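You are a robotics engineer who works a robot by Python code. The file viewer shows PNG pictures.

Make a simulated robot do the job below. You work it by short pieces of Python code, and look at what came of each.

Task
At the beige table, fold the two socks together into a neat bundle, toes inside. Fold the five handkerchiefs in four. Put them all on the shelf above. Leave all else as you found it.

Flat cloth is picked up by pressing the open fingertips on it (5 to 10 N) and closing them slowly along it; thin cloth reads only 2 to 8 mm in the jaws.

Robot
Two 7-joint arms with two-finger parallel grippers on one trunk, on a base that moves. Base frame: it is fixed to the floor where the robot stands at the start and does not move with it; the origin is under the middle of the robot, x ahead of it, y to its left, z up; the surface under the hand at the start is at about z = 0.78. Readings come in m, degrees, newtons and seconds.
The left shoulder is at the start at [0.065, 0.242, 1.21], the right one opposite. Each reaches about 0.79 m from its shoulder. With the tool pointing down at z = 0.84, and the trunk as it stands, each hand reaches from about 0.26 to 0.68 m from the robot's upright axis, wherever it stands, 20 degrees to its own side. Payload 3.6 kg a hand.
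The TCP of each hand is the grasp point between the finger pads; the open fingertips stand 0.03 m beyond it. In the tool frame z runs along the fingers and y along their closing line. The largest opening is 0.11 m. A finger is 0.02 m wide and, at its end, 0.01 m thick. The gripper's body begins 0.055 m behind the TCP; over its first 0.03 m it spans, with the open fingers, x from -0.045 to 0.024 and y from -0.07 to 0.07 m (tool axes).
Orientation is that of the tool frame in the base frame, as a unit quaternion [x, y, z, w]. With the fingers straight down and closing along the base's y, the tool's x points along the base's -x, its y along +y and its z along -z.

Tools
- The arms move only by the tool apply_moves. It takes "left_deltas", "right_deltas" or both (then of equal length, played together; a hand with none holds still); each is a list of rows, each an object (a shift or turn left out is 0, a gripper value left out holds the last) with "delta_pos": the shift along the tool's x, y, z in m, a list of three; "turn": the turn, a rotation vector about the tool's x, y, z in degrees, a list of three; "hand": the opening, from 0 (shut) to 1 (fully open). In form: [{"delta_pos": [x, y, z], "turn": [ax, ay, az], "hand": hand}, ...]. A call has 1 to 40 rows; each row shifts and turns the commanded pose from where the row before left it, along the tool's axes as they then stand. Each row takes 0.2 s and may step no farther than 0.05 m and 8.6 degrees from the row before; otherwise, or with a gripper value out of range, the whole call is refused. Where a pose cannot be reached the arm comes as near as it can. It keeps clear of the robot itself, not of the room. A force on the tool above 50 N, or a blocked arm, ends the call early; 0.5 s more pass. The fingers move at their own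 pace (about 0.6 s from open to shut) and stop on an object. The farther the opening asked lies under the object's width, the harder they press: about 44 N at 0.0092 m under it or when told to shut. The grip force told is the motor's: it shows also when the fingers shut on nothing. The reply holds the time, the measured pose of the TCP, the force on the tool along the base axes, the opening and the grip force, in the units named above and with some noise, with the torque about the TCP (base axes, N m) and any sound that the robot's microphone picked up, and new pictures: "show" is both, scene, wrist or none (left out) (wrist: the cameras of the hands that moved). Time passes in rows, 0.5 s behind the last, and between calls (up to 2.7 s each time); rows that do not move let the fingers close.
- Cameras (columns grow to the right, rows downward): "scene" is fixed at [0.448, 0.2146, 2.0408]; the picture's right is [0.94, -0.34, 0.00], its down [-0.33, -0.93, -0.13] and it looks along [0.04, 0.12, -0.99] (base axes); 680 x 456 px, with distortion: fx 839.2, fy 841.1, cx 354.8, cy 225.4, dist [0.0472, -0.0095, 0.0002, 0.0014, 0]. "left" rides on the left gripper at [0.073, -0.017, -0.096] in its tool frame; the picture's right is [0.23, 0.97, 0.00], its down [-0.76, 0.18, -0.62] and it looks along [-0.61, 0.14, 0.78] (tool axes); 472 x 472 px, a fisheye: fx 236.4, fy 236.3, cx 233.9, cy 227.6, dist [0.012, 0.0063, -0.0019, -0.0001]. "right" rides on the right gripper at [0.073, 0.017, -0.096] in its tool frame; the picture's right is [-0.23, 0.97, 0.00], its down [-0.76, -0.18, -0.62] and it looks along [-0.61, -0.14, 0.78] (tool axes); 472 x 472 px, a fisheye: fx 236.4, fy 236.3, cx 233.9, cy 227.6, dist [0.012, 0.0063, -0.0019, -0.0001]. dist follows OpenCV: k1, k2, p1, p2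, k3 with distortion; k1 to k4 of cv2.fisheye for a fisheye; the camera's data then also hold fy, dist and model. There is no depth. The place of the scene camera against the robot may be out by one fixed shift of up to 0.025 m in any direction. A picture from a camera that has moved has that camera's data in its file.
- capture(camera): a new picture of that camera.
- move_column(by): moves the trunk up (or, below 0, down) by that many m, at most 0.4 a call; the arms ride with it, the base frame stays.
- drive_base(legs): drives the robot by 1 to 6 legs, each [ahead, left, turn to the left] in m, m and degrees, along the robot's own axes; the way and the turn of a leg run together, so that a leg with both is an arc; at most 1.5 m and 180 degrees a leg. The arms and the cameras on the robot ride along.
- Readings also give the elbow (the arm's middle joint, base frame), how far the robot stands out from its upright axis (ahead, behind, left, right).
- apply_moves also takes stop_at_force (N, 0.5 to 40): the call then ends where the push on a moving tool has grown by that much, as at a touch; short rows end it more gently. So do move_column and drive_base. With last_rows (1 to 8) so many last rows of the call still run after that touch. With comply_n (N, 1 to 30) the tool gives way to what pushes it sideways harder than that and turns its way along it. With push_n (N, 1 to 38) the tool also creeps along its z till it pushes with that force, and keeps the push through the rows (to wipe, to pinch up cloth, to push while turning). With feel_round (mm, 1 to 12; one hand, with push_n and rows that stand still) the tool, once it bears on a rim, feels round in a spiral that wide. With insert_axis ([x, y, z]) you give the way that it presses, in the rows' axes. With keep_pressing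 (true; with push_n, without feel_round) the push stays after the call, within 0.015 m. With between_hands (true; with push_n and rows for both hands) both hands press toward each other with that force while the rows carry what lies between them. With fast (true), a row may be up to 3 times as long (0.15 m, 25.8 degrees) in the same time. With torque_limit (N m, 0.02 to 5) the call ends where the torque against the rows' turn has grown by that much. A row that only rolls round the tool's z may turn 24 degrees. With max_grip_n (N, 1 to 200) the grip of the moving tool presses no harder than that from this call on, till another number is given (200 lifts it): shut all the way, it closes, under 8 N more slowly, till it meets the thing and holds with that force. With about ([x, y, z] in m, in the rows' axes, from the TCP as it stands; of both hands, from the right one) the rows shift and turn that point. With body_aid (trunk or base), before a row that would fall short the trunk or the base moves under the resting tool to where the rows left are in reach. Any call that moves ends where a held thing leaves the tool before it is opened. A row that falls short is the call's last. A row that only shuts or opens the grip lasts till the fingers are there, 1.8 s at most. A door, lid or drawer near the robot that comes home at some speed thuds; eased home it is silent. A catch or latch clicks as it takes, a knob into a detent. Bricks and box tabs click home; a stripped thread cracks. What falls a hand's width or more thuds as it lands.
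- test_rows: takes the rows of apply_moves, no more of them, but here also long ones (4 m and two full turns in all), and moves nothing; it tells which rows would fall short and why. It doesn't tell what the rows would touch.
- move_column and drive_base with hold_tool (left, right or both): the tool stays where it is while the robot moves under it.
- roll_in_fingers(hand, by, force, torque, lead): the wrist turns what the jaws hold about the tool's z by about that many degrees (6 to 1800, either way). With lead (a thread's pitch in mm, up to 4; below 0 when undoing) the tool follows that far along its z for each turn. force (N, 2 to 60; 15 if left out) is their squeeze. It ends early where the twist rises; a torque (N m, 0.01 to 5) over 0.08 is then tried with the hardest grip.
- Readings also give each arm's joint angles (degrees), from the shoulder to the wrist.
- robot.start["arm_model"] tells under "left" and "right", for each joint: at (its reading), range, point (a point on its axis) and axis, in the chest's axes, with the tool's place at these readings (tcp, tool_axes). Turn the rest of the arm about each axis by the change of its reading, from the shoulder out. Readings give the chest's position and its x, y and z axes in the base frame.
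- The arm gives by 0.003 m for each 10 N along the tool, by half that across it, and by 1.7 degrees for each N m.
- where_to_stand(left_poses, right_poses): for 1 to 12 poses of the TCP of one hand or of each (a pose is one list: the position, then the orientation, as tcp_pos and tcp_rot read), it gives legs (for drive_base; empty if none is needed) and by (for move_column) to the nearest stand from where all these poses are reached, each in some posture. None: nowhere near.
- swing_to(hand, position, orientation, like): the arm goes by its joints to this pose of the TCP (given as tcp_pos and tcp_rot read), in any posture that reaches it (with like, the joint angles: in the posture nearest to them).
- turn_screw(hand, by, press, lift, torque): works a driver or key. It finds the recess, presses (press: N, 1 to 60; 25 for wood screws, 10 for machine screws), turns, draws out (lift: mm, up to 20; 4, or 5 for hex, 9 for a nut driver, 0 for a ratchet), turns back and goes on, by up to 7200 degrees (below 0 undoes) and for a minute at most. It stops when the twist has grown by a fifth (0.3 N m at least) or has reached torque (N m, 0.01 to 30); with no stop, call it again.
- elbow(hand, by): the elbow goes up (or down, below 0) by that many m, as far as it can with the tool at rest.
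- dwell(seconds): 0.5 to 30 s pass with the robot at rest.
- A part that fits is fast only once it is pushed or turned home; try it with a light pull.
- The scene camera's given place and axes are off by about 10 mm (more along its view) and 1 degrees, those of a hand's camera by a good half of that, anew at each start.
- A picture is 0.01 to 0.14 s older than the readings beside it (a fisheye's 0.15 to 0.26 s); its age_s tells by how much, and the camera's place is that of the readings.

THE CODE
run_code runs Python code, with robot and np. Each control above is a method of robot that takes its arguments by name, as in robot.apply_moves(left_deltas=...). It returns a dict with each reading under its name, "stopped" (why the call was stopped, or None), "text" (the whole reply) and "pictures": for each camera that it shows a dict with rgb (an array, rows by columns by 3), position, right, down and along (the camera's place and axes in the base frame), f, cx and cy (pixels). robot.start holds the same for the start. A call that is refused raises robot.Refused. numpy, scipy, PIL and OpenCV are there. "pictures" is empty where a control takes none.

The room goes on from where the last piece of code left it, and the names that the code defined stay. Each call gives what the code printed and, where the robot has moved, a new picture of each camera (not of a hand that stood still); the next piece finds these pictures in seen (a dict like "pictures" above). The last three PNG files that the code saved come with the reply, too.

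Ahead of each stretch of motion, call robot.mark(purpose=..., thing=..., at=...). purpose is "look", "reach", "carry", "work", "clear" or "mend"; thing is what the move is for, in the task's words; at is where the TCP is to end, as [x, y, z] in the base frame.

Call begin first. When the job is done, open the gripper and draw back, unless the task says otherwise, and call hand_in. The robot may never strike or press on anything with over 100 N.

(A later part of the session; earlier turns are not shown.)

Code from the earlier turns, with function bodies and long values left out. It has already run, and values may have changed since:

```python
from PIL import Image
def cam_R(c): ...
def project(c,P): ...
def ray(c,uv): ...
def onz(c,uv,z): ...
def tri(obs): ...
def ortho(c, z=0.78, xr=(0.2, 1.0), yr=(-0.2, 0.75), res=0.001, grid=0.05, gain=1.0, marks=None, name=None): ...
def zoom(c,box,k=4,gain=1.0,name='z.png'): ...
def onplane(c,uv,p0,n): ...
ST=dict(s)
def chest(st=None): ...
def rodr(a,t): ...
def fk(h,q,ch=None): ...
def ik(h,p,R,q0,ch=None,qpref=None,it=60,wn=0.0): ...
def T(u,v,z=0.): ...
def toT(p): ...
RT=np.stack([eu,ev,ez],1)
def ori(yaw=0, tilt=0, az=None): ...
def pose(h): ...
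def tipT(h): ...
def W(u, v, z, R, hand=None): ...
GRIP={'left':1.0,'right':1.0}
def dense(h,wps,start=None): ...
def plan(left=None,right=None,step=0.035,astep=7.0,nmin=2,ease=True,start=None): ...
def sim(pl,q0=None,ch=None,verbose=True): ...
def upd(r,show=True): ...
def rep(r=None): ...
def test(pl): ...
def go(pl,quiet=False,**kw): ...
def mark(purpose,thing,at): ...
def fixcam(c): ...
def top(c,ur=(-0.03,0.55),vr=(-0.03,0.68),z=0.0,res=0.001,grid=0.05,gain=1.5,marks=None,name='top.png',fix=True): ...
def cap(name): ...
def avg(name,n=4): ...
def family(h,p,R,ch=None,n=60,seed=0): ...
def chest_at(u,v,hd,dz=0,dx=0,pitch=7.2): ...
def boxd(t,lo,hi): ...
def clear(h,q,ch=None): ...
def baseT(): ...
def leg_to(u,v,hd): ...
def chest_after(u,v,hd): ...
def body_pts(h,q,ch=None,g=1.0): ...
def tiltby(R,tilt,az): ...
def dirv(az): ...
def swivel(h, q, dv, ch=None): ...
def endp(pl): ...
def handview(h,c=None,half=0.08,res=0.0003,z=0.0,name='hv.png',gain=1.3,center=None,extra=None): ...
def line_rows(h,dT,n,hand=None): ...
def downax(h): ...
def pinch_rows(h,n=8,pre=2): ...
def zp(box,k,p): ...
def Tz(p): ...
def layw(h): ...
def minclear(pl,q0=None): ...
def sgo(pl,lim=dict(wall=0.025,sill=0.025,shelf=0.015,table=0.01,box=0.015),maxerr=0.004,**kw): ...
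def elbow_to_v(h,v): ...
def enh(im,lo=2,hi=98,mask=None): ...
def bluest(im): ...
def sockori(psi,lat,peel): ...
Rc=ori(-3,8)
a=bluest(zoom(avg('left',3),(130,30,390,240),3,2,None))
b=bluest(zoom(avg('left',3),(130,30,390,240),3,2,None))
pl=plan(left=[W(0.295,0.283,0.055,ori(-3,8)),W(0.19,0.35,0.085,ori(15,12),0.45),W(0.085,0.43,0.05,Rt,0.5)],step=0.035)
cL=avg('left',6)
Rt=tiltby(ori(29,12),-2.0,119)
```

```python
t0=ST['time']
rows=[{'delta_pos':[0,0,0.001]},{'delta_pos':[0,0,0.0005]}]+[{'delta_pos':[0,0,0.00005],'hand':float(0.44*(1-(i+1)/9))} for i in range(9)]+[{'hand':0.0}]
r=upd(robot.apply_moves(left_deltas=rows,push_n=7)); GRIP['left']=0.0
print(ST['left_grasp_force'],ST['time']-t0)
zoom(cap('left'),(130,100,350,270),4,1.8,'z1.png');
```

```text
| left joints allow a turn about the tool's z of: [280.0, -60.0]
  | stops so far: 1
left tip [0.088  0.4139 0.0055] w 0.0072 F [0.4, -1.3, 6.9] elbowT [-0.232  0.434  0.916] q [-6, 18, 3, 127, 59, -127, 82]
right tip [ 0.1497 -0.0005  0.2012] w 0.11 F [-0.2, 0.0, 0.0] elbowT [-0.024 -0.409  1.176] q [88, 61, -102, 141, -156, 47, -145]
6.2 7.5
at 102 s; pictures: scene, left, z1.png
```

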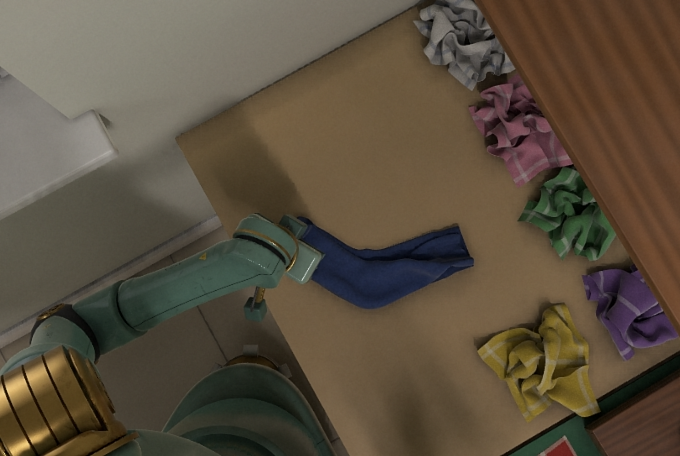

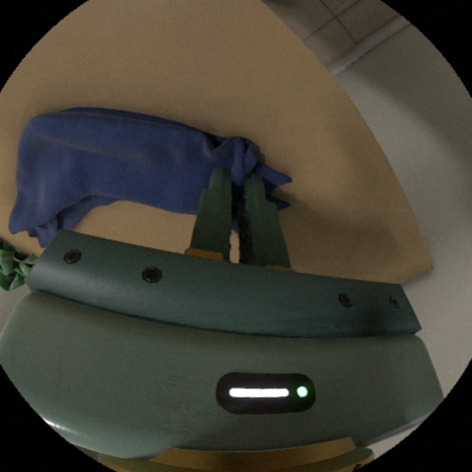

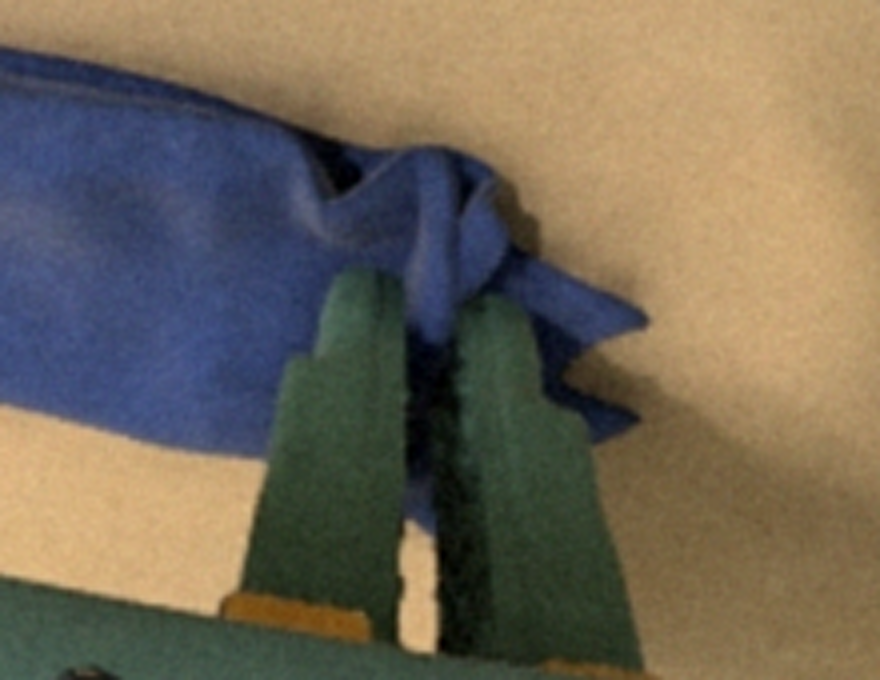

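```python
Rf=ori(42,12)
pl=plan(left=[W(0.096,0.402,0.032,ori(31,12)),W(0.122,0.368,0.058,ori(36,12)),W(0.152,0.342,0.045,ori(40,12)),W(0.166,0.330,0.019,Rf)],step=0.016,astep=5)
mark('work','both socks: fold the toes in',pl['left']['p'][-1])
sim(pl); sgo(pl)
a=zoom(cap('left'),(100,60,400,260),3,2,None)
Image.fromarray(bluest(a)).save('z1.png')
Image.fromarray(bluest(zoom(avg('right',4),(235,65,405,155),6,1.5,None))).save('z3.png')
```

```text
left n 12 err 0.0002 q [  14.    7.  -12.  113.   55. -144.  110.] elbowT [-0.128  0.365  0.906] {'wall': (0.147, 'upper'), 'sill': (0.085, 'upper'), 'shelf': (0.233, 'fore'), 'table': (0.08, 'body'), 'box': (0.264, 'body')}
  | left joints allow a turn about the tool's z of: [310.0, -40.0]
  | stops so far: 1
left tip [0.166  0.3311 0.015 ] w 0.0047 F [-1.3, 0.2, 1.3] elbowT [-0.13   0.361  0.905] q [13, 6, -11, 112, 52, -142, 107]
right tip [ 1.498e-01 -1.000e-04  2.012e-01] w 0.11 F [0.1, 0.2, 0.0] elbowT [-0.024 -0.409  1.176] q [88, 61, -102, 141, -156, 47, -145]
at 104 s; pictures: scene, left, z1.png, z3.png
```

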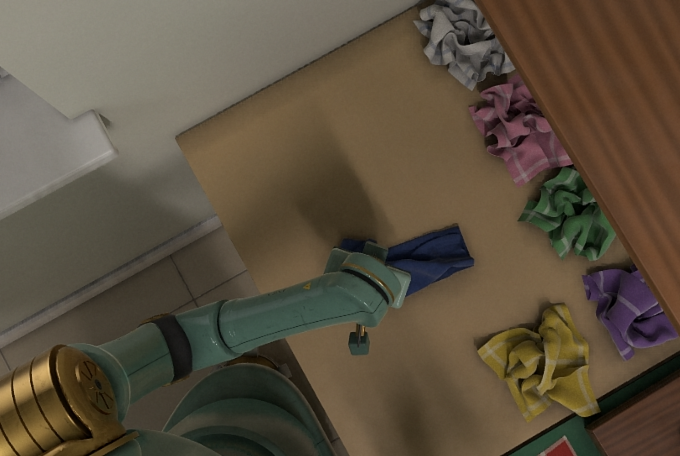

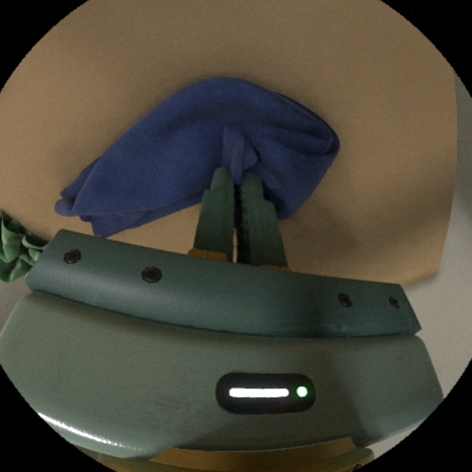

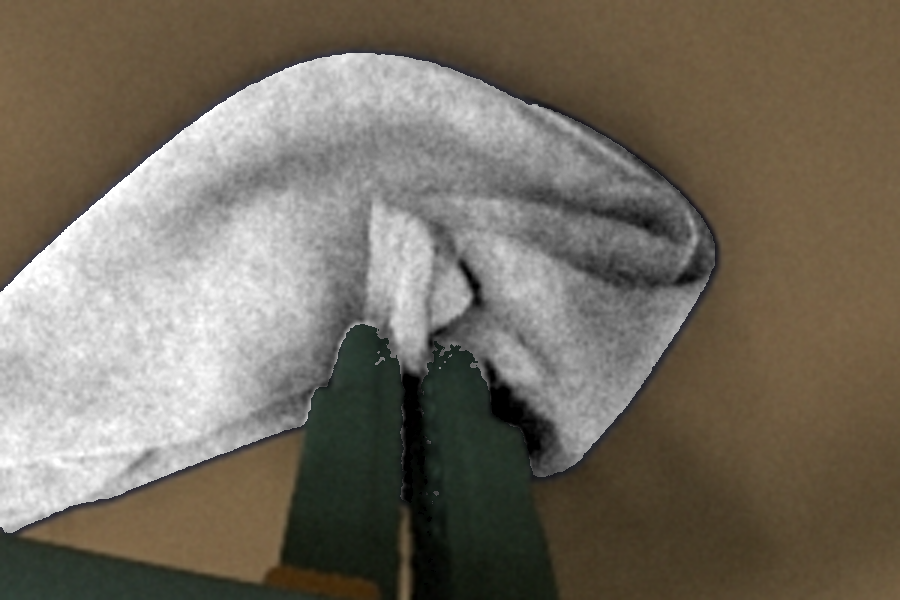

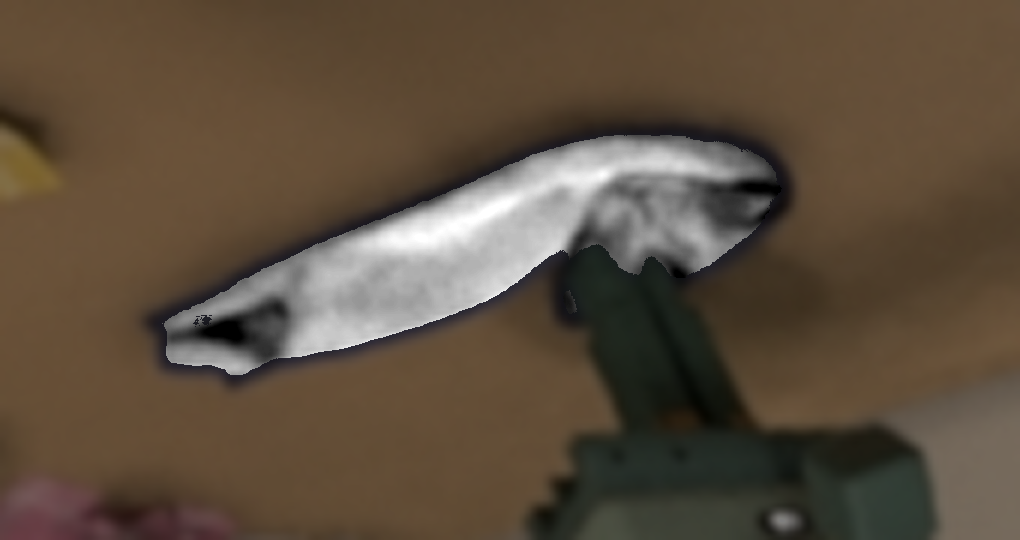

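```python
t=tipT('left'); mark('clear','both socks (toes)',ST['left_tcp_pos'])
sgo(plan(left=[W(t[0],t[1],0.018,Rf,0.2)],nmin=2,ease=False),quiet=True)
Rc=ori(84,3)
pl=plan(left=[W(t[0],t[1],0.05,Rf,0.22),W(0.23,0.305,0.075,ori(62,8),0.3),W(0.29,0.288,0.05,Rc,0.36)],step=0.03)
mark('reach','both socks (cuffs)',W(0.29,0.288,0.005,Rc)[0])
sim(pl); sgo(pl)
cL=avg('left',6)
Image.fromarray(bluest(top(cL,ur=(0.06,0.34),vr=(0.22,0.42),res=0.0003,z=0.005,gain=2,name=None,grid=0.02))).save('z1.png')
Image.fromarray(bluest(zoom(avg('right',4),(235,65,405,155),6,1.5,None))).save('z3.png')
```

```text
left n 10 err 0.0001 q [  42.  -10.    3.   75.   42. -142.  139.] elbowT [0.009 0.283 0.976] {'wall': (0.223, 'upper'), 'sill': (0.156, 'upper'), 'shelf': (0.101, 'fore'), 'table': (0.093, 'upper'), 'box': (0.179, 'cam')}
  | left joints allow a turn about the tool's z of: [330.0, -50.0]
  | stops so far: 1
left tip [0.2901 0.2886 0.0501] w 0.0407 F [-0.4, -0.1, 0.1] elbowT [0.009 0.283 0.977] q [42, -10, 3, 75, 42, -143, 139]
right tip [ 1.500e-01 -2.000e-04  2.011e-01] w 0.11 F [0.0, 0.0, 0.1] elbowT [-0.024 -0.409  1.176] q [88, 61, -102, 141, -156, 47, -145]
at 108 s; pictures: scene, left, z1.png, z3.png
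```

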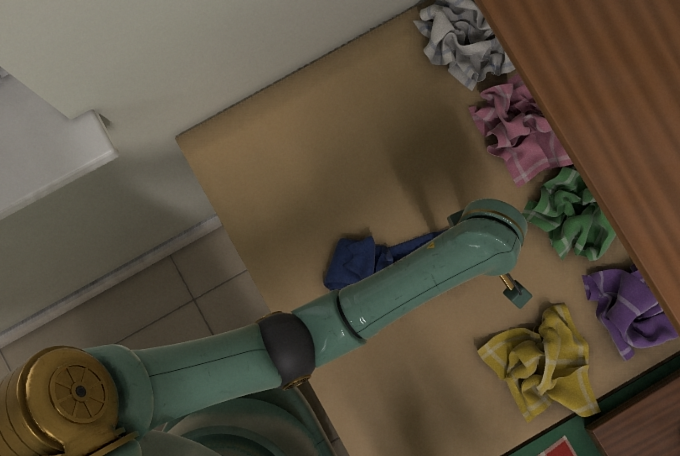

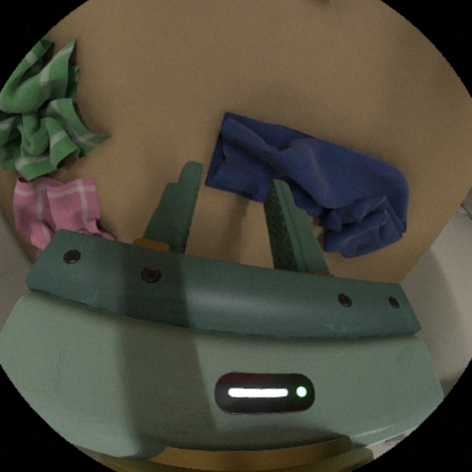

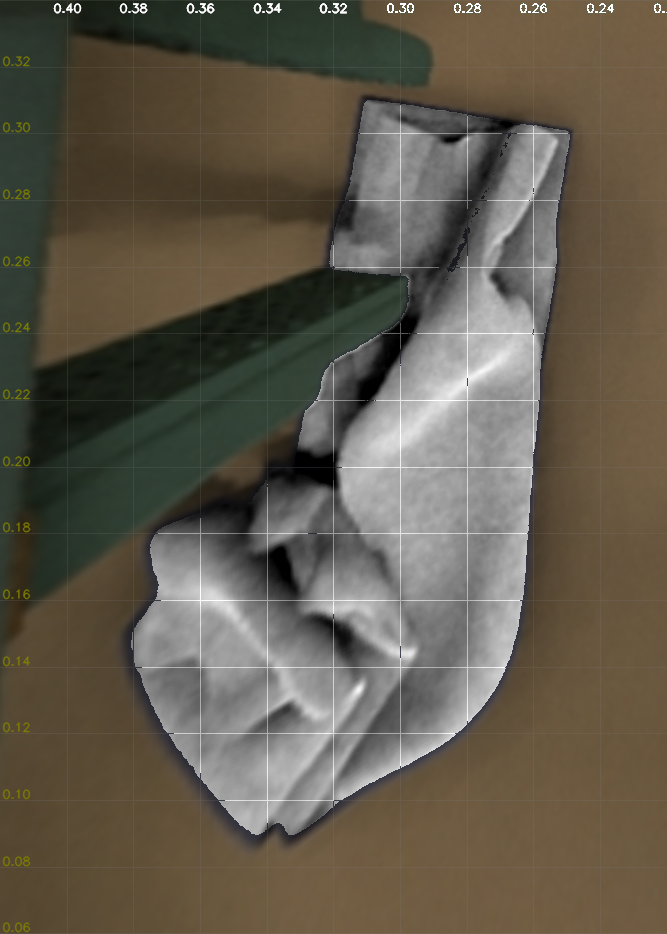

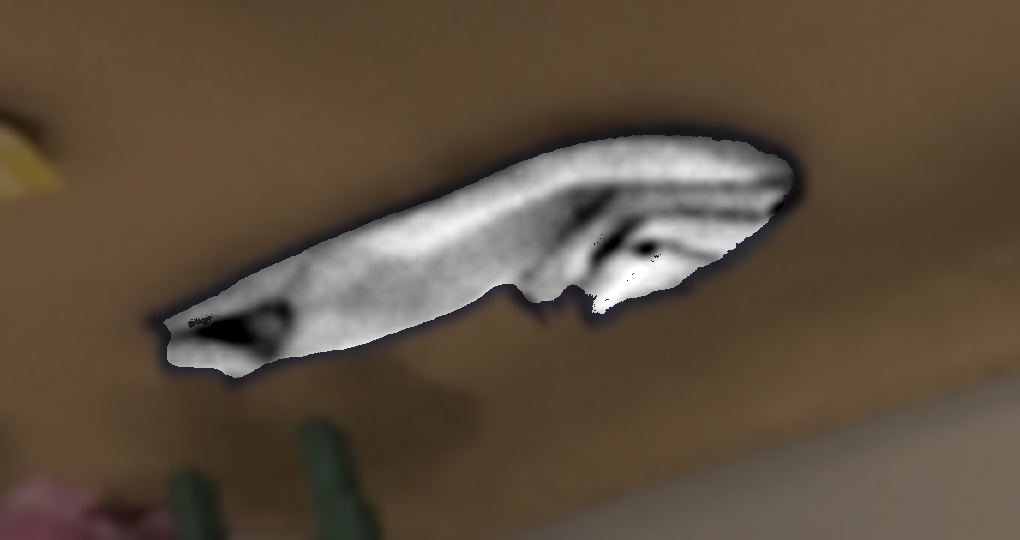

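```python
def pinch(h,push=7,n=6,show=False):
    g=GRIP[h]
    rows=[{'delta_pos':[0,0,0.001]}]+[{'delta_pos':[0,0,0.00005],'hand':float(g*(1-(i+1)/n))} for i in range(n)]+[{'hand':0.0}]
    r=upd(robot.apply_moves(**{h+'_deltas':rows},push_n=push),show); GRIP[h]=0.0
    print(h,'pinch: w',ST[h+'_width'],'grip',ST[h+'_grasp_force'],'tip',Tz(pose(h)[0]+0.03*pose(h)[1][:,2]).round(4),'F',ST[h+'_force'],r['stopped'])
    return r
def touch(h,f=4,d=0.02):
    r=upd(robot.apply_moves(**{h+'_deltas':line_rows(h,[0,0,-d],5)},stop_at_force=f),False)
    print(h,'touch: tip',Tz(pose(h)[0]+0.03*pose(h)[1][:,2]).round(4),'F',ST[h+'_force'],'stopped' if r['stopped'] else 'NO TOUCH'); return r
Rc=tiltby(ori(82,0),3,172)
sgo(plan(left=[W(0.294,0.2835,0.013,Rc,0.29)],step=0.02),quiet=True)
touch('left'); a=zoom(cap('left'),(150,100,330,250),4,2.2,None)
pinch('left'); b=zoom(cap('left'),(150,100,330,250),4,2.2,None)
Image.fromarray(np.hstack([a,b])).save('z1.png')
```

```text
left touch: tip [0.2947 0.2838 0.0032] F [0.2, 0.2, 1.9] stopped
left pinch: w 0.0063 grip 5.6 tip [0.2943 0.2835 0.003 ] F [-0.6, -0.4, 7.3] None
at 117 s; pictures: scene, left, z1.png
```

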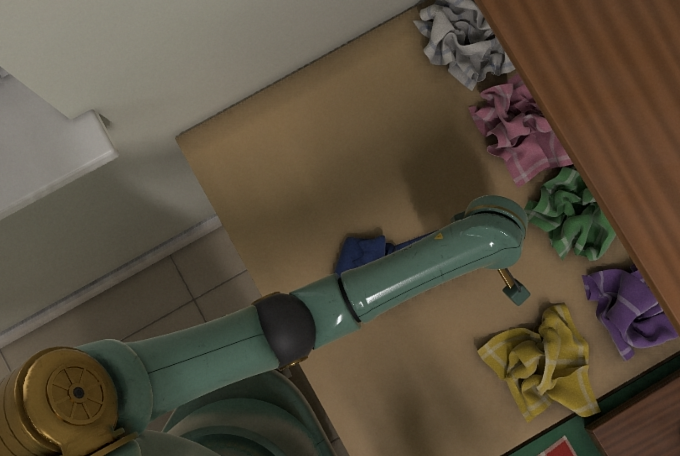

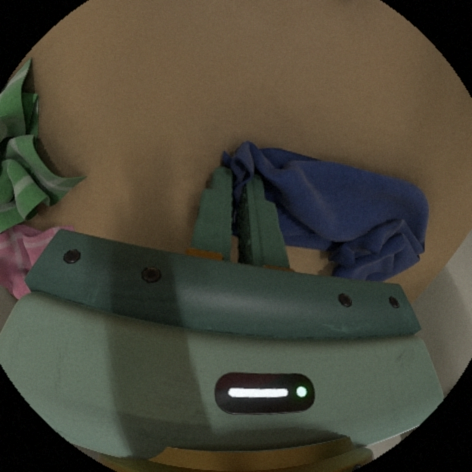

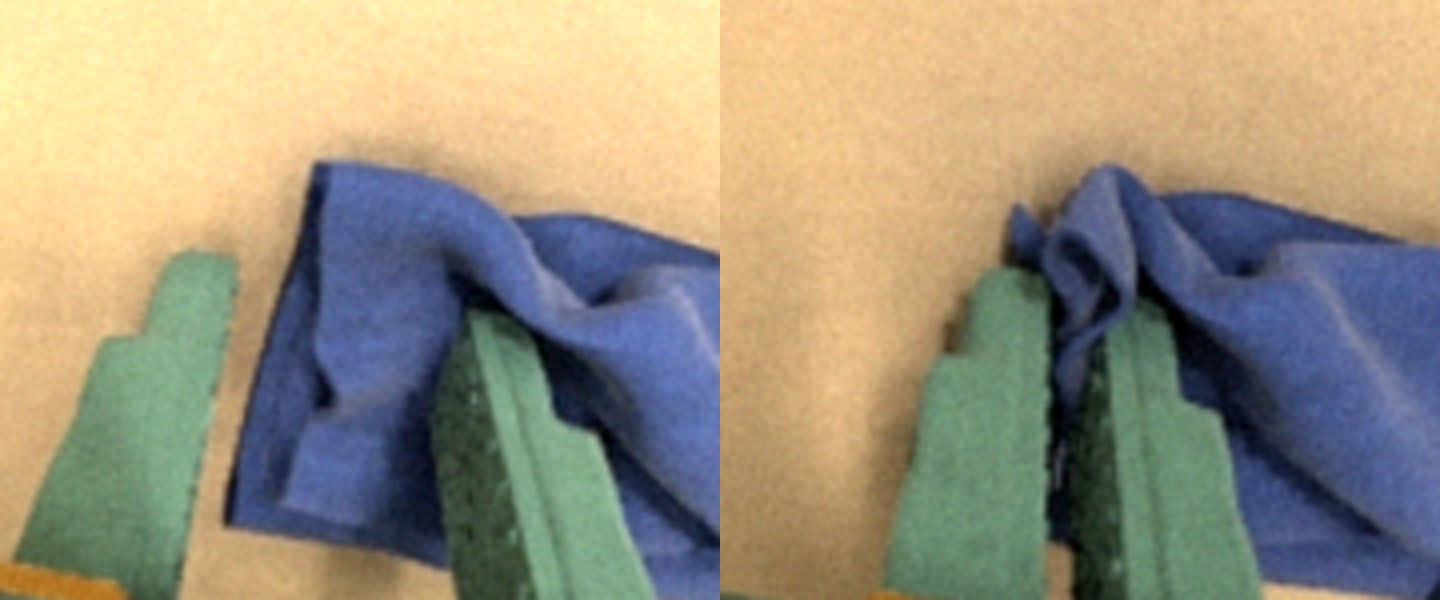

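```python
pl=plan(left=[W(0.285,0.285,0.04,ori(80,2)),W(0.25,0.293,0.082,ori(72,5)),W(0.205,0.31,0.098,ori(62,8))],step=0.018,astep=5)
mark('work','both socks: fold the cuffs over the toes',W(0.13,0.36,0.03,ori(50,12))[0])
sgo(pl)
Image.fromarray(bluest(zoom(cap('left'),(130,50,400,260),3.5,2,None))).save('z1.png')
Image.fromarray(bluest(zoom(avg('right',4),(255,65,405,185),6,1.5,None))).save('z3.png')
```

```text
left n 10 err 0.0084 q [  30.  -22.   10.  107.   37. -163.  114.] elbowT [-0.053  0.222  0.954] {'wall': (0.254, 'upper'), 'sill': (0.197, 'upper'), 'shelf': (0.103, 'fore'), 'table': (0.082, 'body'), 'box': (0.175, 'cam')}
Traceback (most recent call last):
  File "code53", line 4, in <module>
    sgo(pl)
    ~~~^^^^
  File "code29", line 16, in sgo
    sim(pl); raise RuntimeError('not run: %s err %.4f'%(bad,err))
             ^^^^^^^^^^^^^^^^^^^^^^^^^^^^^^^^^^^^^^^^^^^^^^^^^^^^
RuntimeError: not run: {} err 0.0084
at 117 s; pictures: none, as the robot has not moved
```

```python
pl=plan(left=[W(0.285,0.285,0.04,tiltby(ori(80,2),4,-10)),W(0.25,0.293,0.082,tiltby(ori(72,5),14,-18)),W(0.205,0.31,0.098,tiltby(ori(62,8),20,-28))],step=0.018,astep=5)
sim(pl); sgo(pl)
Image.fromarray(bluest(zoom(cap('left'),(130,50,400,260),3.5,2,None))).save('z1.png')
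Image.fromarray(bluest(zoom(avg('right',4),(255,65,405,185),6,1.5,None))).save('z3.png')
```

```text
left n 10 err 0.0000 q [  18.   -4.   -0.  122.   55. -144.  120.] elbowT [-0.108  0.311  0.911] {'wall': (0.252, 'upper'), 'sill': (0.187, 'upper'), 'shelf': (0.121, 'fore'), 'table': (0.082, 'body'), 'box': (0.175, 'cam')}
  | left joints allow a turn about the tool's z of: [330.0, -10.0]
  | stops so far: 1
left tip [0.2041 0.3099 0.0953] w 0.0033 F [-0.3, 0.3, -0.5] elbowT [-0.11   0.313  0.91 ] q [17, -4, -1, 122, 55, -144, 120]
right tip [ 0.1501 -0.0003  0.201 ] w 0.11 F [-0.2, 0.1, 0.0] elbowT [-0.024 -0.409  1.176] q [87, 61, -102, 141, -156, 47, -145]
at 119 s; pictures: scene, left, z1.png, z3.png
```

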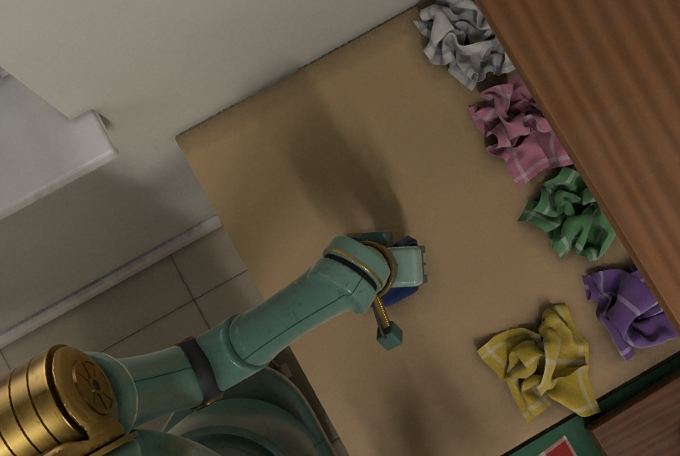

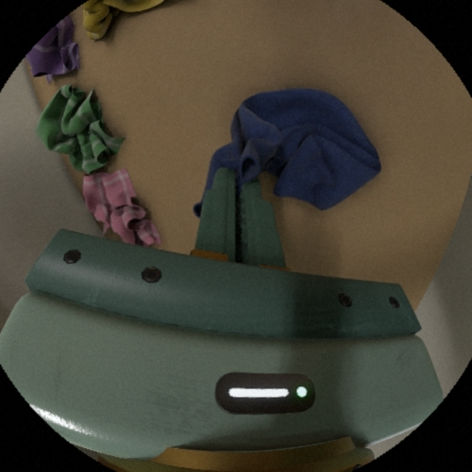

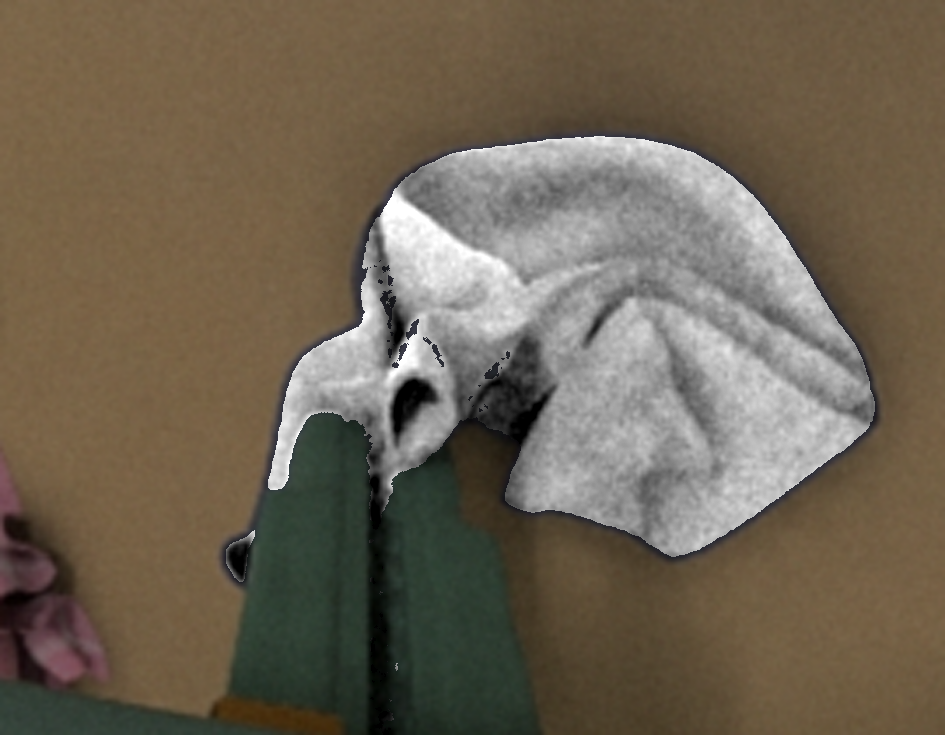

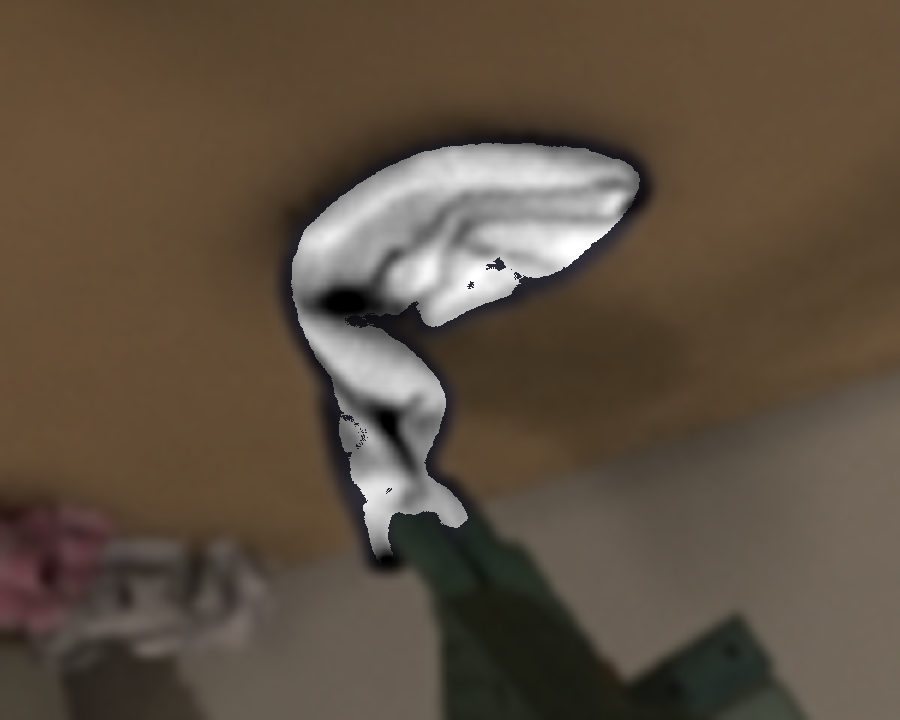

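```python
Re=tiltby(ori(48,10),18,-42)
pl=plan(left=[W(0.165,0.333,0.078,tiltby(ori(54,9),20,-36)),W(0.136,0.353,0.048,tiltby(ori(49,10),19,-41)),W(0.128,0.358,0.024,Re)],step=0.016,astep=5)
sim(pl); sgo(pl)
Image.fromarray(bluest(zoom(cap('left'),(90,50,360,260),3.5,2,None))).save('z1.png')
Image.fromarray(bluest(zoom(avg('right',4),(275,65,405,165),7,1.5,None))).save('z3.png')
```

```text
left n 10 err 0.0001 q [  -3.   10.    3.  127.   55. -120.   96.] elbowT [-0.216  0.391  0.904] {'wall': (0.189, 'upper'), 'sill': (0.128, 'fore'), 'shelf': (0.202, 'body'), 'table': (0.079, 'body'), 'box': (0.267, 'cam')}
  | left joints allow a turn about the tool's z of: [310.0, -40.0]
  | stops so far: 1
left tip [0.1291 0.3576 0.0229] w 0.0032 F [-0.3, 0.1, 0.6] elbowT [-0.219  0.389  0.904] q [-3, 10, 3, 127, 54, -118, 95]
right tip [ 1.499e-01 -2.000e-04  2.012e-01] w 0.11 F [-0.2, 0.1, 0.1] elbowT [-0.024 -0.409  1.176] q [87, 61, -102, 141, -156, 47, -145]
at 122 s; pictures: scene, left, z1.png, z3.png
```

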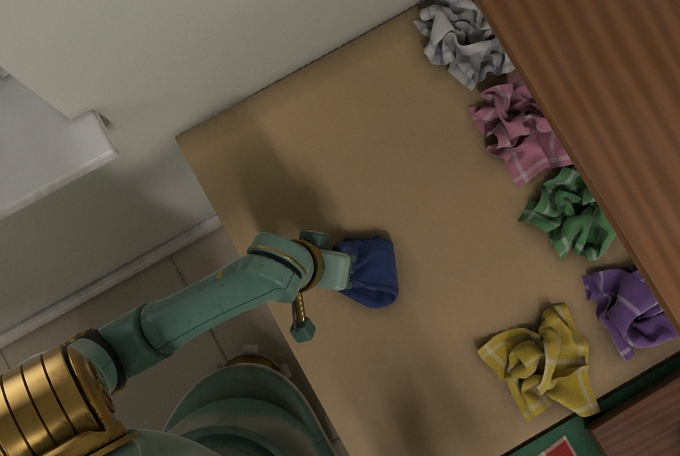

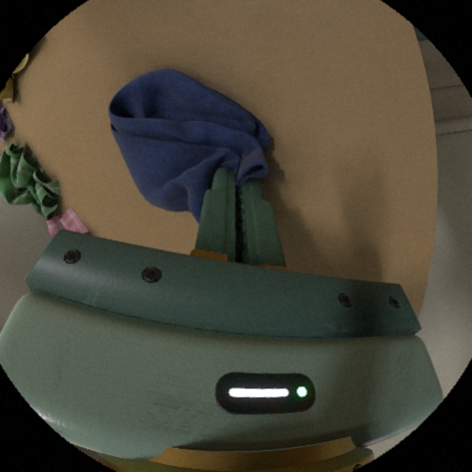

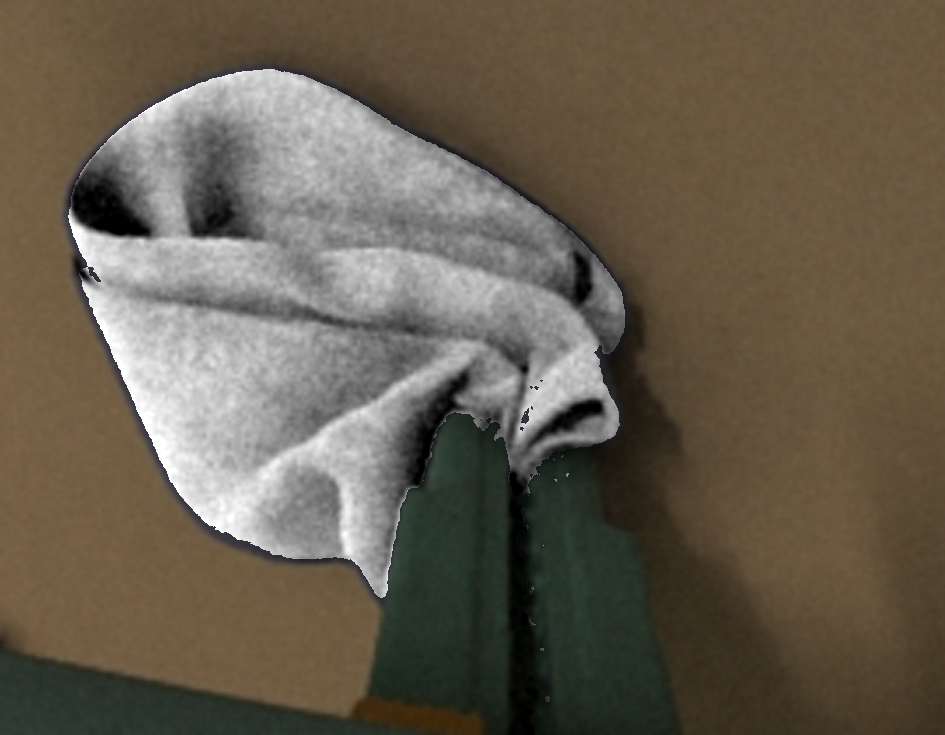

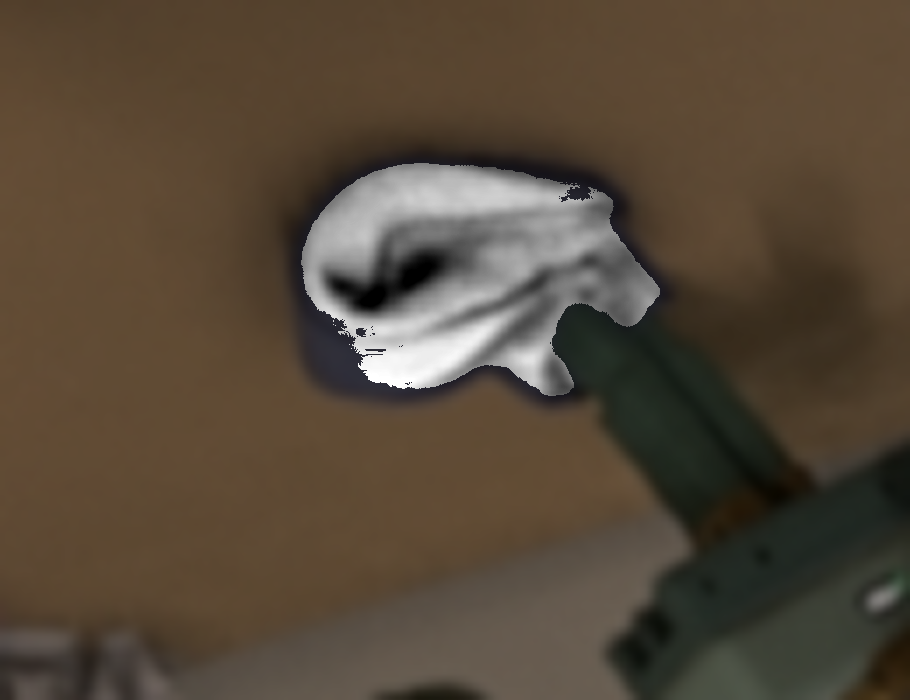

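```python
mark('clear','sock bundle',W(0.092,0.385,0.05,Re)[0])
sgo(plan(left=[W(0.128,0.358,0.025,Re,0.13)],nmin=2,ease=False),quiet=True)
Rs=tiltby(ori(55,4),28,-35)
pl=plan(left=[W(0.116,0.369,0.028,Re,0.14),W(0.102,0.381,0.036,tiltby(ori(50,8),22,-40),0.2),W(0.092,0.385,0.055,Rs,0.4)],step=0.015,astep=5)
sim(pl); sgo(pl)
cL=avg('left',6)
Image.fromarray(bluest(top(cL,ur=(0.06,0.26),vr=(0.24,0.44),res=0.0003,z=0.012,gain=2,name=None,grid=0.02))).save('z1.png')
Image.fromarray(bluest(top(avg('scene',8),ur=(0.06,0.26),vr=(0.24,0.44),res=0.0003,z=0.012,gain=2,name=None,grid=0.02))).save('z2.png')
Image.fromarray(bluest(zoom(avg('right',4),(275,65,405,165),7,1.5,None))).save('z3.png')
```

```text
left n 6 err 0.0001 q [ -12.   11.   17.  136.   70. -115.   94.] elbowT [-0.266  0.404  0.915] {'wall': (0.165, 'fore'), 'sill': (0.099, 'fore'), 'shelf': (0.304, 'fore'), 'table': (0.081, 'body'), 'box': (0.338, 'body')}
  | left joints allow a turn about the tool's z of: [300.0, -70.0]
  | stops so far: 1
left tip [0.0917 0.385  0.0552] w 0.0439 F [-0.3, 0.2, -0.6] elbowT [-0.267  0.405  0.915] q [-12, 11, 17, 136, 70, -114, 94]
right tip [ 1.499e-01 -2.000e-04  2.011e-01] w 0.11 F [-0.1, 0.1, 0.1] elbowT [-0.024 -0.409  1.176] q [87, 61, -102, 141, -156, 47, -145]
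at 125 s; pictures: scene, left, z1.png, z2.png, z3.png
```

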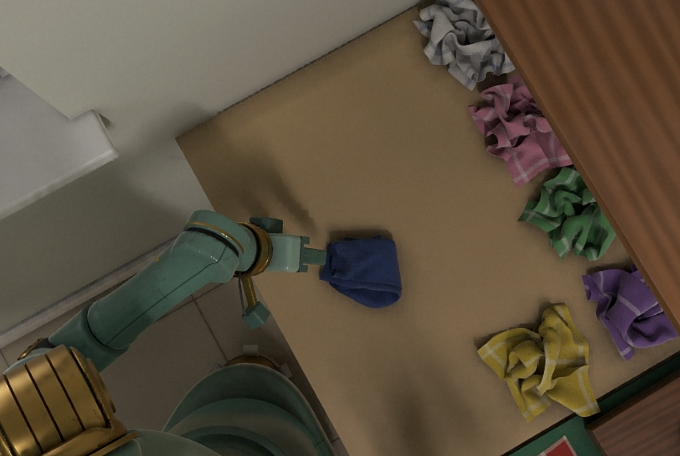

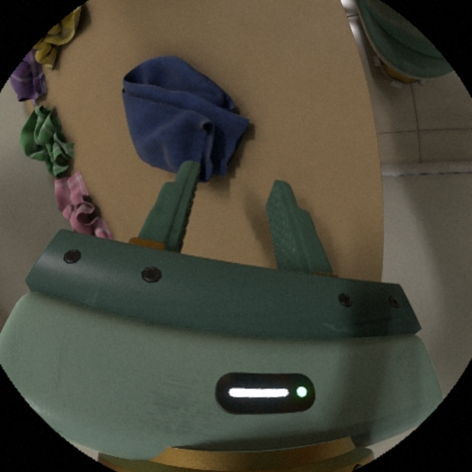

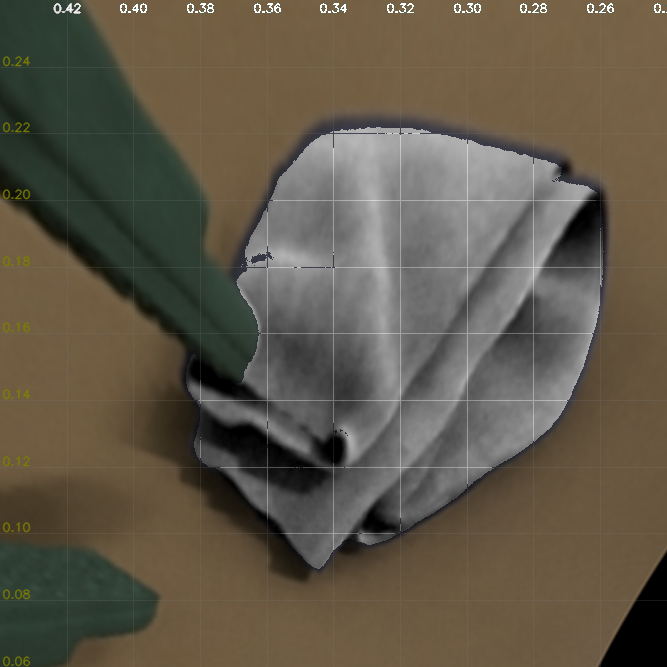

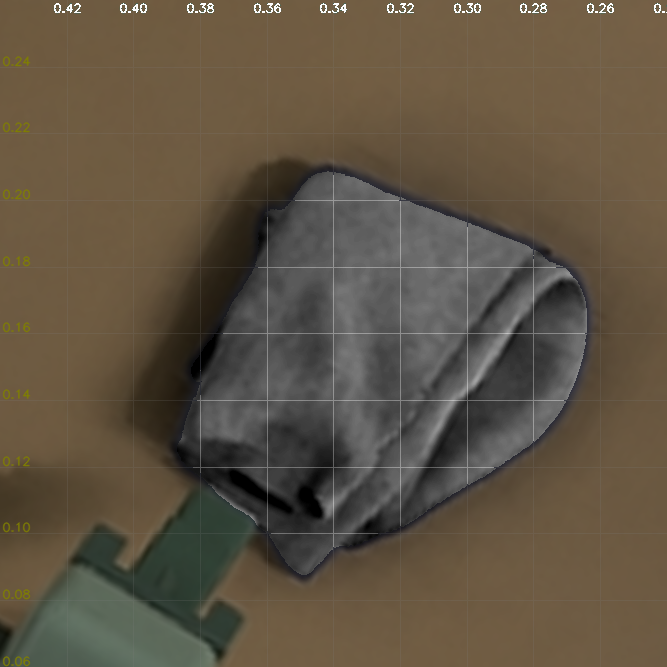

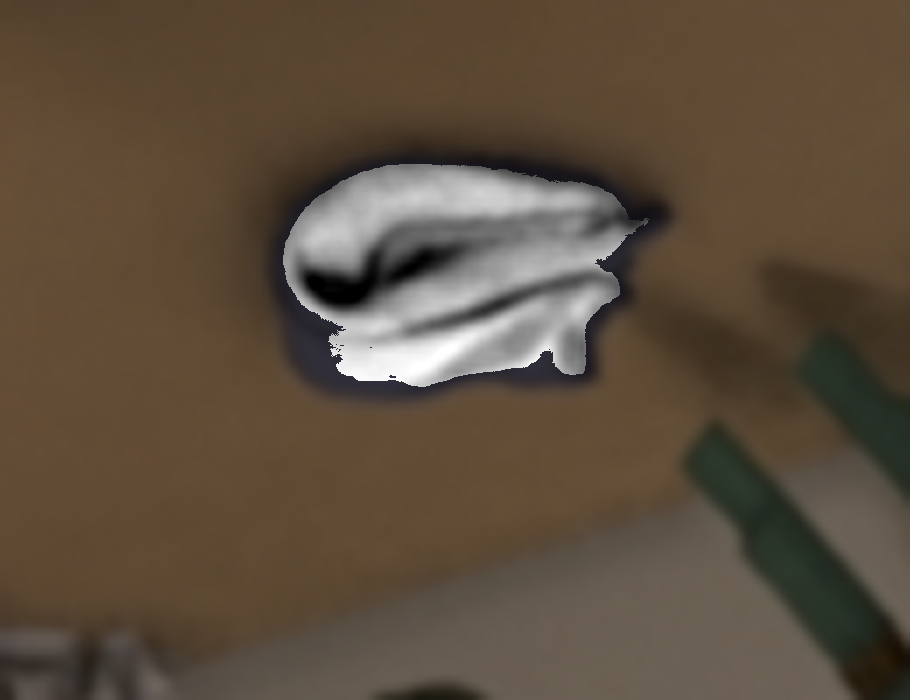

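```python
Rs=tiltby(ori(53,3),9,-37)
cen=np.array([0.110,0.366])+0.014*dirv(-37)
mark('reach','sock bundle',W(*cen,0.006,Rs)[0])
pl=plan(left=[W(*(cen-0.008*dirv(-37)),0.048,tiltby(ori(53,3),14,-37),0.42),W(*cen,0.016,Rs,0.42)],step=0.015,astep=6)
sim(pl); sgo(pl,quiet=True)
touch('left'); a=zoom(cap('left'),(110,70,330,250),3.3,2.2,None)
pinch('left'); b=zoom(cap('left'),(110,70,330,250),3.3,2.2,None)
Image.fromarray(np.hstack([a,b])).save('z1.png')
```

```text
left n 7 err 0.0001 q [   4.   15.   -2.  122.   69. -137.  117.] elbowT [-0.179  0.413  0.908] {'wall': (0.16, 'upper'), 'sill': (0.098, 'fore'), 'shelf': (0.271, 'fore'), 'table': (0.086, 'body'), 'box': (0.33, 'body')}
left touch: tip [0.1219 0.3573 0.0093] F [-0.8, 0.4, 3.4] stopped
left pinch: w 0.0046 grip 32.0 tip [0.1215 0.3571 0.0102] F [-0.5, 0.2, 7.4] None
at 130 s; pictures: scene, left, z1.png
```

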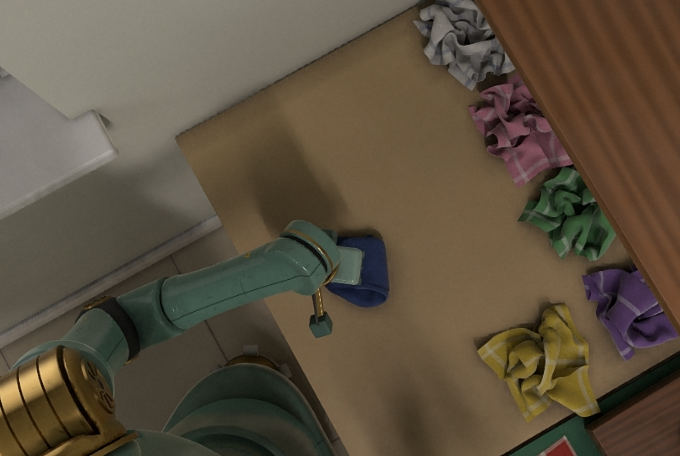

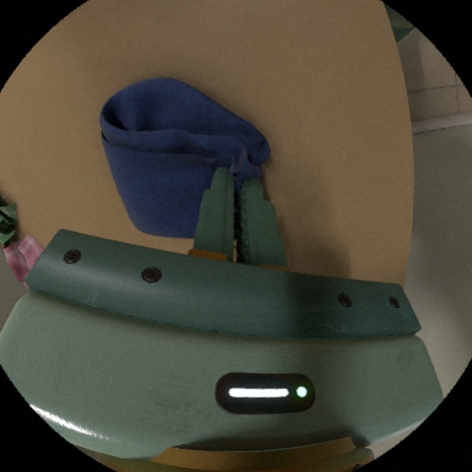

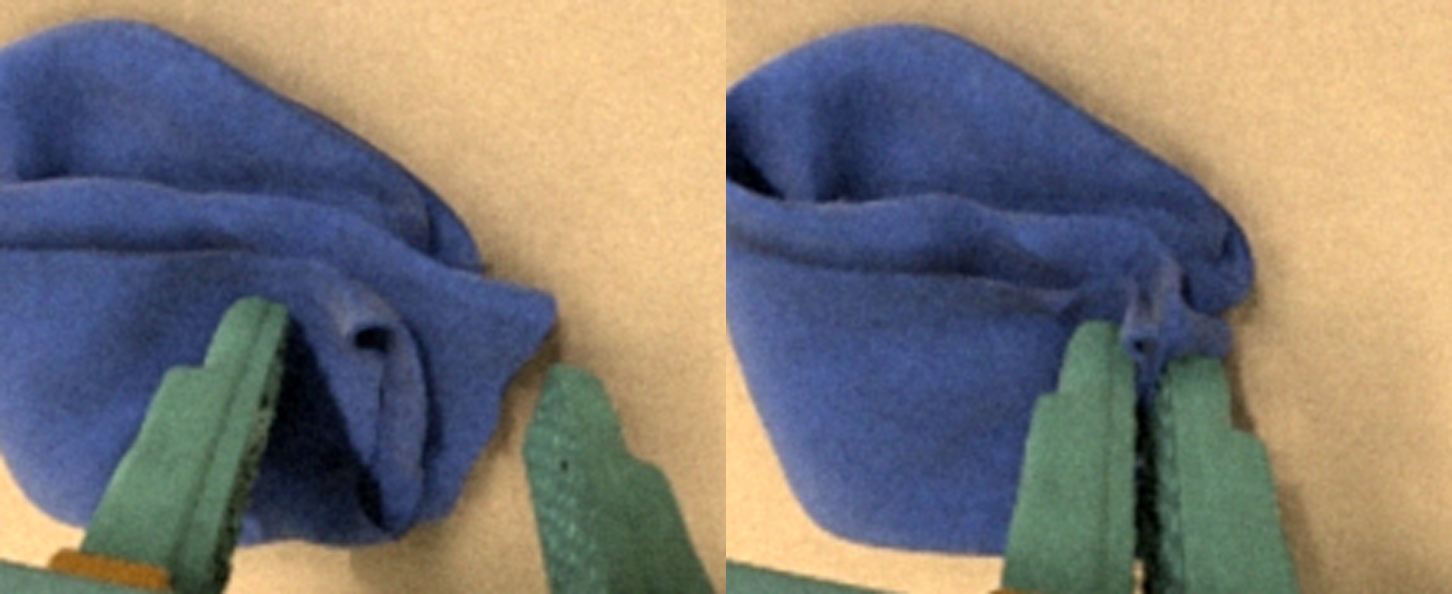

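```python
def sand(az,tilt): return tiltby(ori(az+90,0),tilt,az)
G=tipT('left')[:2]
for v,az,tl in [(0.33,-15,55),(0.30,-25,55),(0.27,-30,55),(0.30,-35,45),(0.25,-40,50)]:
    print(v,az,tl)
    pl=plan(left=[W(0.06,(v+G[1])/2,0.01,tiltby(ori(60,0),15,-30)),W(0.0,v,0.03,sand(az,30)),W(-0.005,v,0.005,sand(az,tl))],step=0.03)
    sim(pl); test(pl)
```

```text
0.33 -15 55
left n 11 err 0.0327 q [-53.  15.   1. 131.  30. -19.  76.] elbowT [-0.438  0.416  1.034] {'wall': (0.164, 'upper'), 'sill': (0.093, 'upper'), 'shelf': (0.278, 'fore'), 'table': (0.073, 'body'), 'box': (0.329, 'body')}
test: left hand would fall short: row 6 (row 6: joint 4 at its end (1 is at the shoulder); short by 0.014 m and 5.0 degrees; another posture of the arm reaches the last pose; with body_aid the robot looks for a place from which the rows are in reach)
0.3 -25 55
left n 10 err 0.0268 q [-50.  22.  -3. 131.  36. -20.  71.] elbowT [-0.421  0.45   1.031] {'wall': (0.13, 'upper'), 'sill': (0.058, 'upper'), 'shelf': (0.278, 'fore'), 'table': (0.073, 'body'), 'box': (0.329, 'body')}
test: left hand would fall short: row 5, 6 (row 5: joint 4 at its end (1 is at the shoulder); short by 0.008 m and 2.0 degrees; another posture of the arm reaches the last pose; with body_aid the robot looks for a place from which the rows are in reach)
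0.27 -30 55
left n 11 err 0.0251 q [-47.  25.  -9. 131.  29. -22.  77.] elbowT [-0.407  0.464  1.023] {'wall': (0.116, 'upper'), 'sill': (0.044, 'upper'), 'shelf': (0.278, 'fore'), 'table': (0.069, 'body'), 'box': (0.329, 'body')}
test: left hand would fall short: row 6 (row 6: joint 4 at its end (1 is at the shoulder); short by 0.01 m and 2.0 degrees; another posture of the arm reaches the last pose; with body_aid the robot looks for a place from which the rows are in reach)
0.3 -35 45
left n 9 err 0.0185 q [-45.  18.   4. 135.  53. -50.  65.] elbowT [-0.411  0.432  1.008] {'wall': (0.148, 'upper'), 'sill': (0.076, 'upper'), 'shelf': (0.278, 'fore'), 'table': (0.07, 'body'), 'box': (0.329, 'body')}
test: left hand would fall short: row 6 (row 6: joint 4 at its end (1 is at the shoulder); short by 0.009 m and 3.0 degrees; another posture of the arm reaches the last pose; with body_aid the robot looks for a place from which the rows are in reach)
0.25 -40 50
left n 10 err 0.0151 q [-42.  27.  -9. 133.  41. -37.  72.] elbowT [-0.387  0.473  1.008] {'wall': (0.107, 'upper'), 'sill': (0.035, 'upper'), 'shelf': (0.278, 'fore'), 'table': (0.06, 'body'), 'box': (0.325, 'body')}
test: left hand would fall short: row 6 (row 6: joint 4 at its end (1 is at the shoulder); short by 0.004 m and 1.0 degrees; another posture of the arm reaches the last pose; with body_aid the robot looks for a place from which the rows are in reach)
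at 130 s; pictures: scene
```

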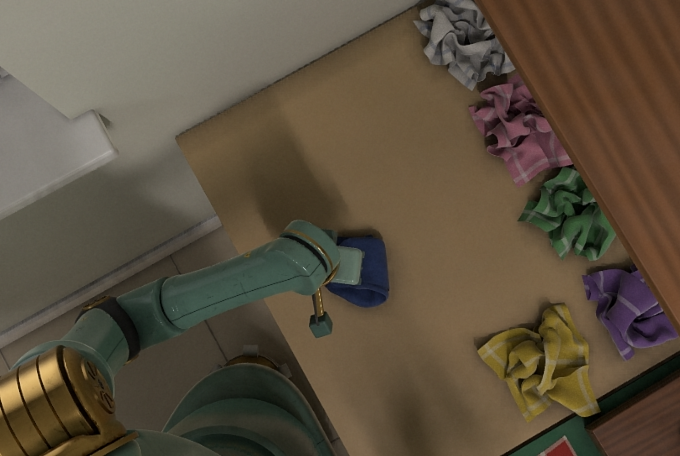

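```python
mark('carry','sock bundle, to the table edge to take it from below',W(-0.015,0.35,0.01,sand(-15,25))[0])
r=upd(robot.move_column(by=0.09,hold_tool='left'))
print(toT(ST['chest position']).round(3),ST['chest axes'],ST['trunk travel left (down, up)'])
G=tipT('left')[:2]
for v,az,tl in [(0.35,-15,55),(0.33,-20,60)]:
    pl=plan(left=[W(0.06,(v+G[1])/2,0.009,tiltby(ori(62,2),14,-28)),W(-0.012,v,0.009,sand(az,25)),W(-0.03,v,0.0,sand(az,45)),W(-0.005,v,0.005,sand(az,tl))],step=0.03)
    sim(pl); test(pl)
```

```text
| stops so far: 1
left tip [0.1223 0.3571 0.0097] w 0.0046 F [-1.4, -0.1, 8.1] elbowT [-0.197  0.422  1.001] q [1, 17, -9, 102, 51, -106, 99]
right tip [ 0.1489 -0.0003  0.2905] w 0.11 F [-0.4, -0.1, -0.2] elbowT [-0.051 -0.405  1.233] q [70, 60, -85, 137, -149, 51, -158]
[-0.235  0.094  1.303] [[0.984, 0.1663, -0.0633], [-0.1666, 0.986, 0.0003], [0.0625, 0.0103, 0.998]] [-0.417, 0.346]
left n 11 err 0.0001 q [-43.  22.  -6. 109.  23.  -5.  81.] elbowT [-0.407  0.448  1.082] {'wall': (0.132, 'upper'), 'sill': (0.072, 'upper'), 'shelf': (0.277, 'fore'), 'table': (0.074, 'body'), 'box': (0.329, 'body')}
test: every row is in reach
left n 12 err 0.0001 q [-41.  27. -12. 105.  23.   5.  77.] elbowT [-0.392  0.47   1.082] {'wall': (0.11, 'upper'), 'sill': (0.052, 'upper'), 'shelf': (0.277, 'fore'), 'table': (0.074, 'body'), 'box': (0.329, 'body')}
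test: every row is in reach
at 132 s; pictures: scene, right
```

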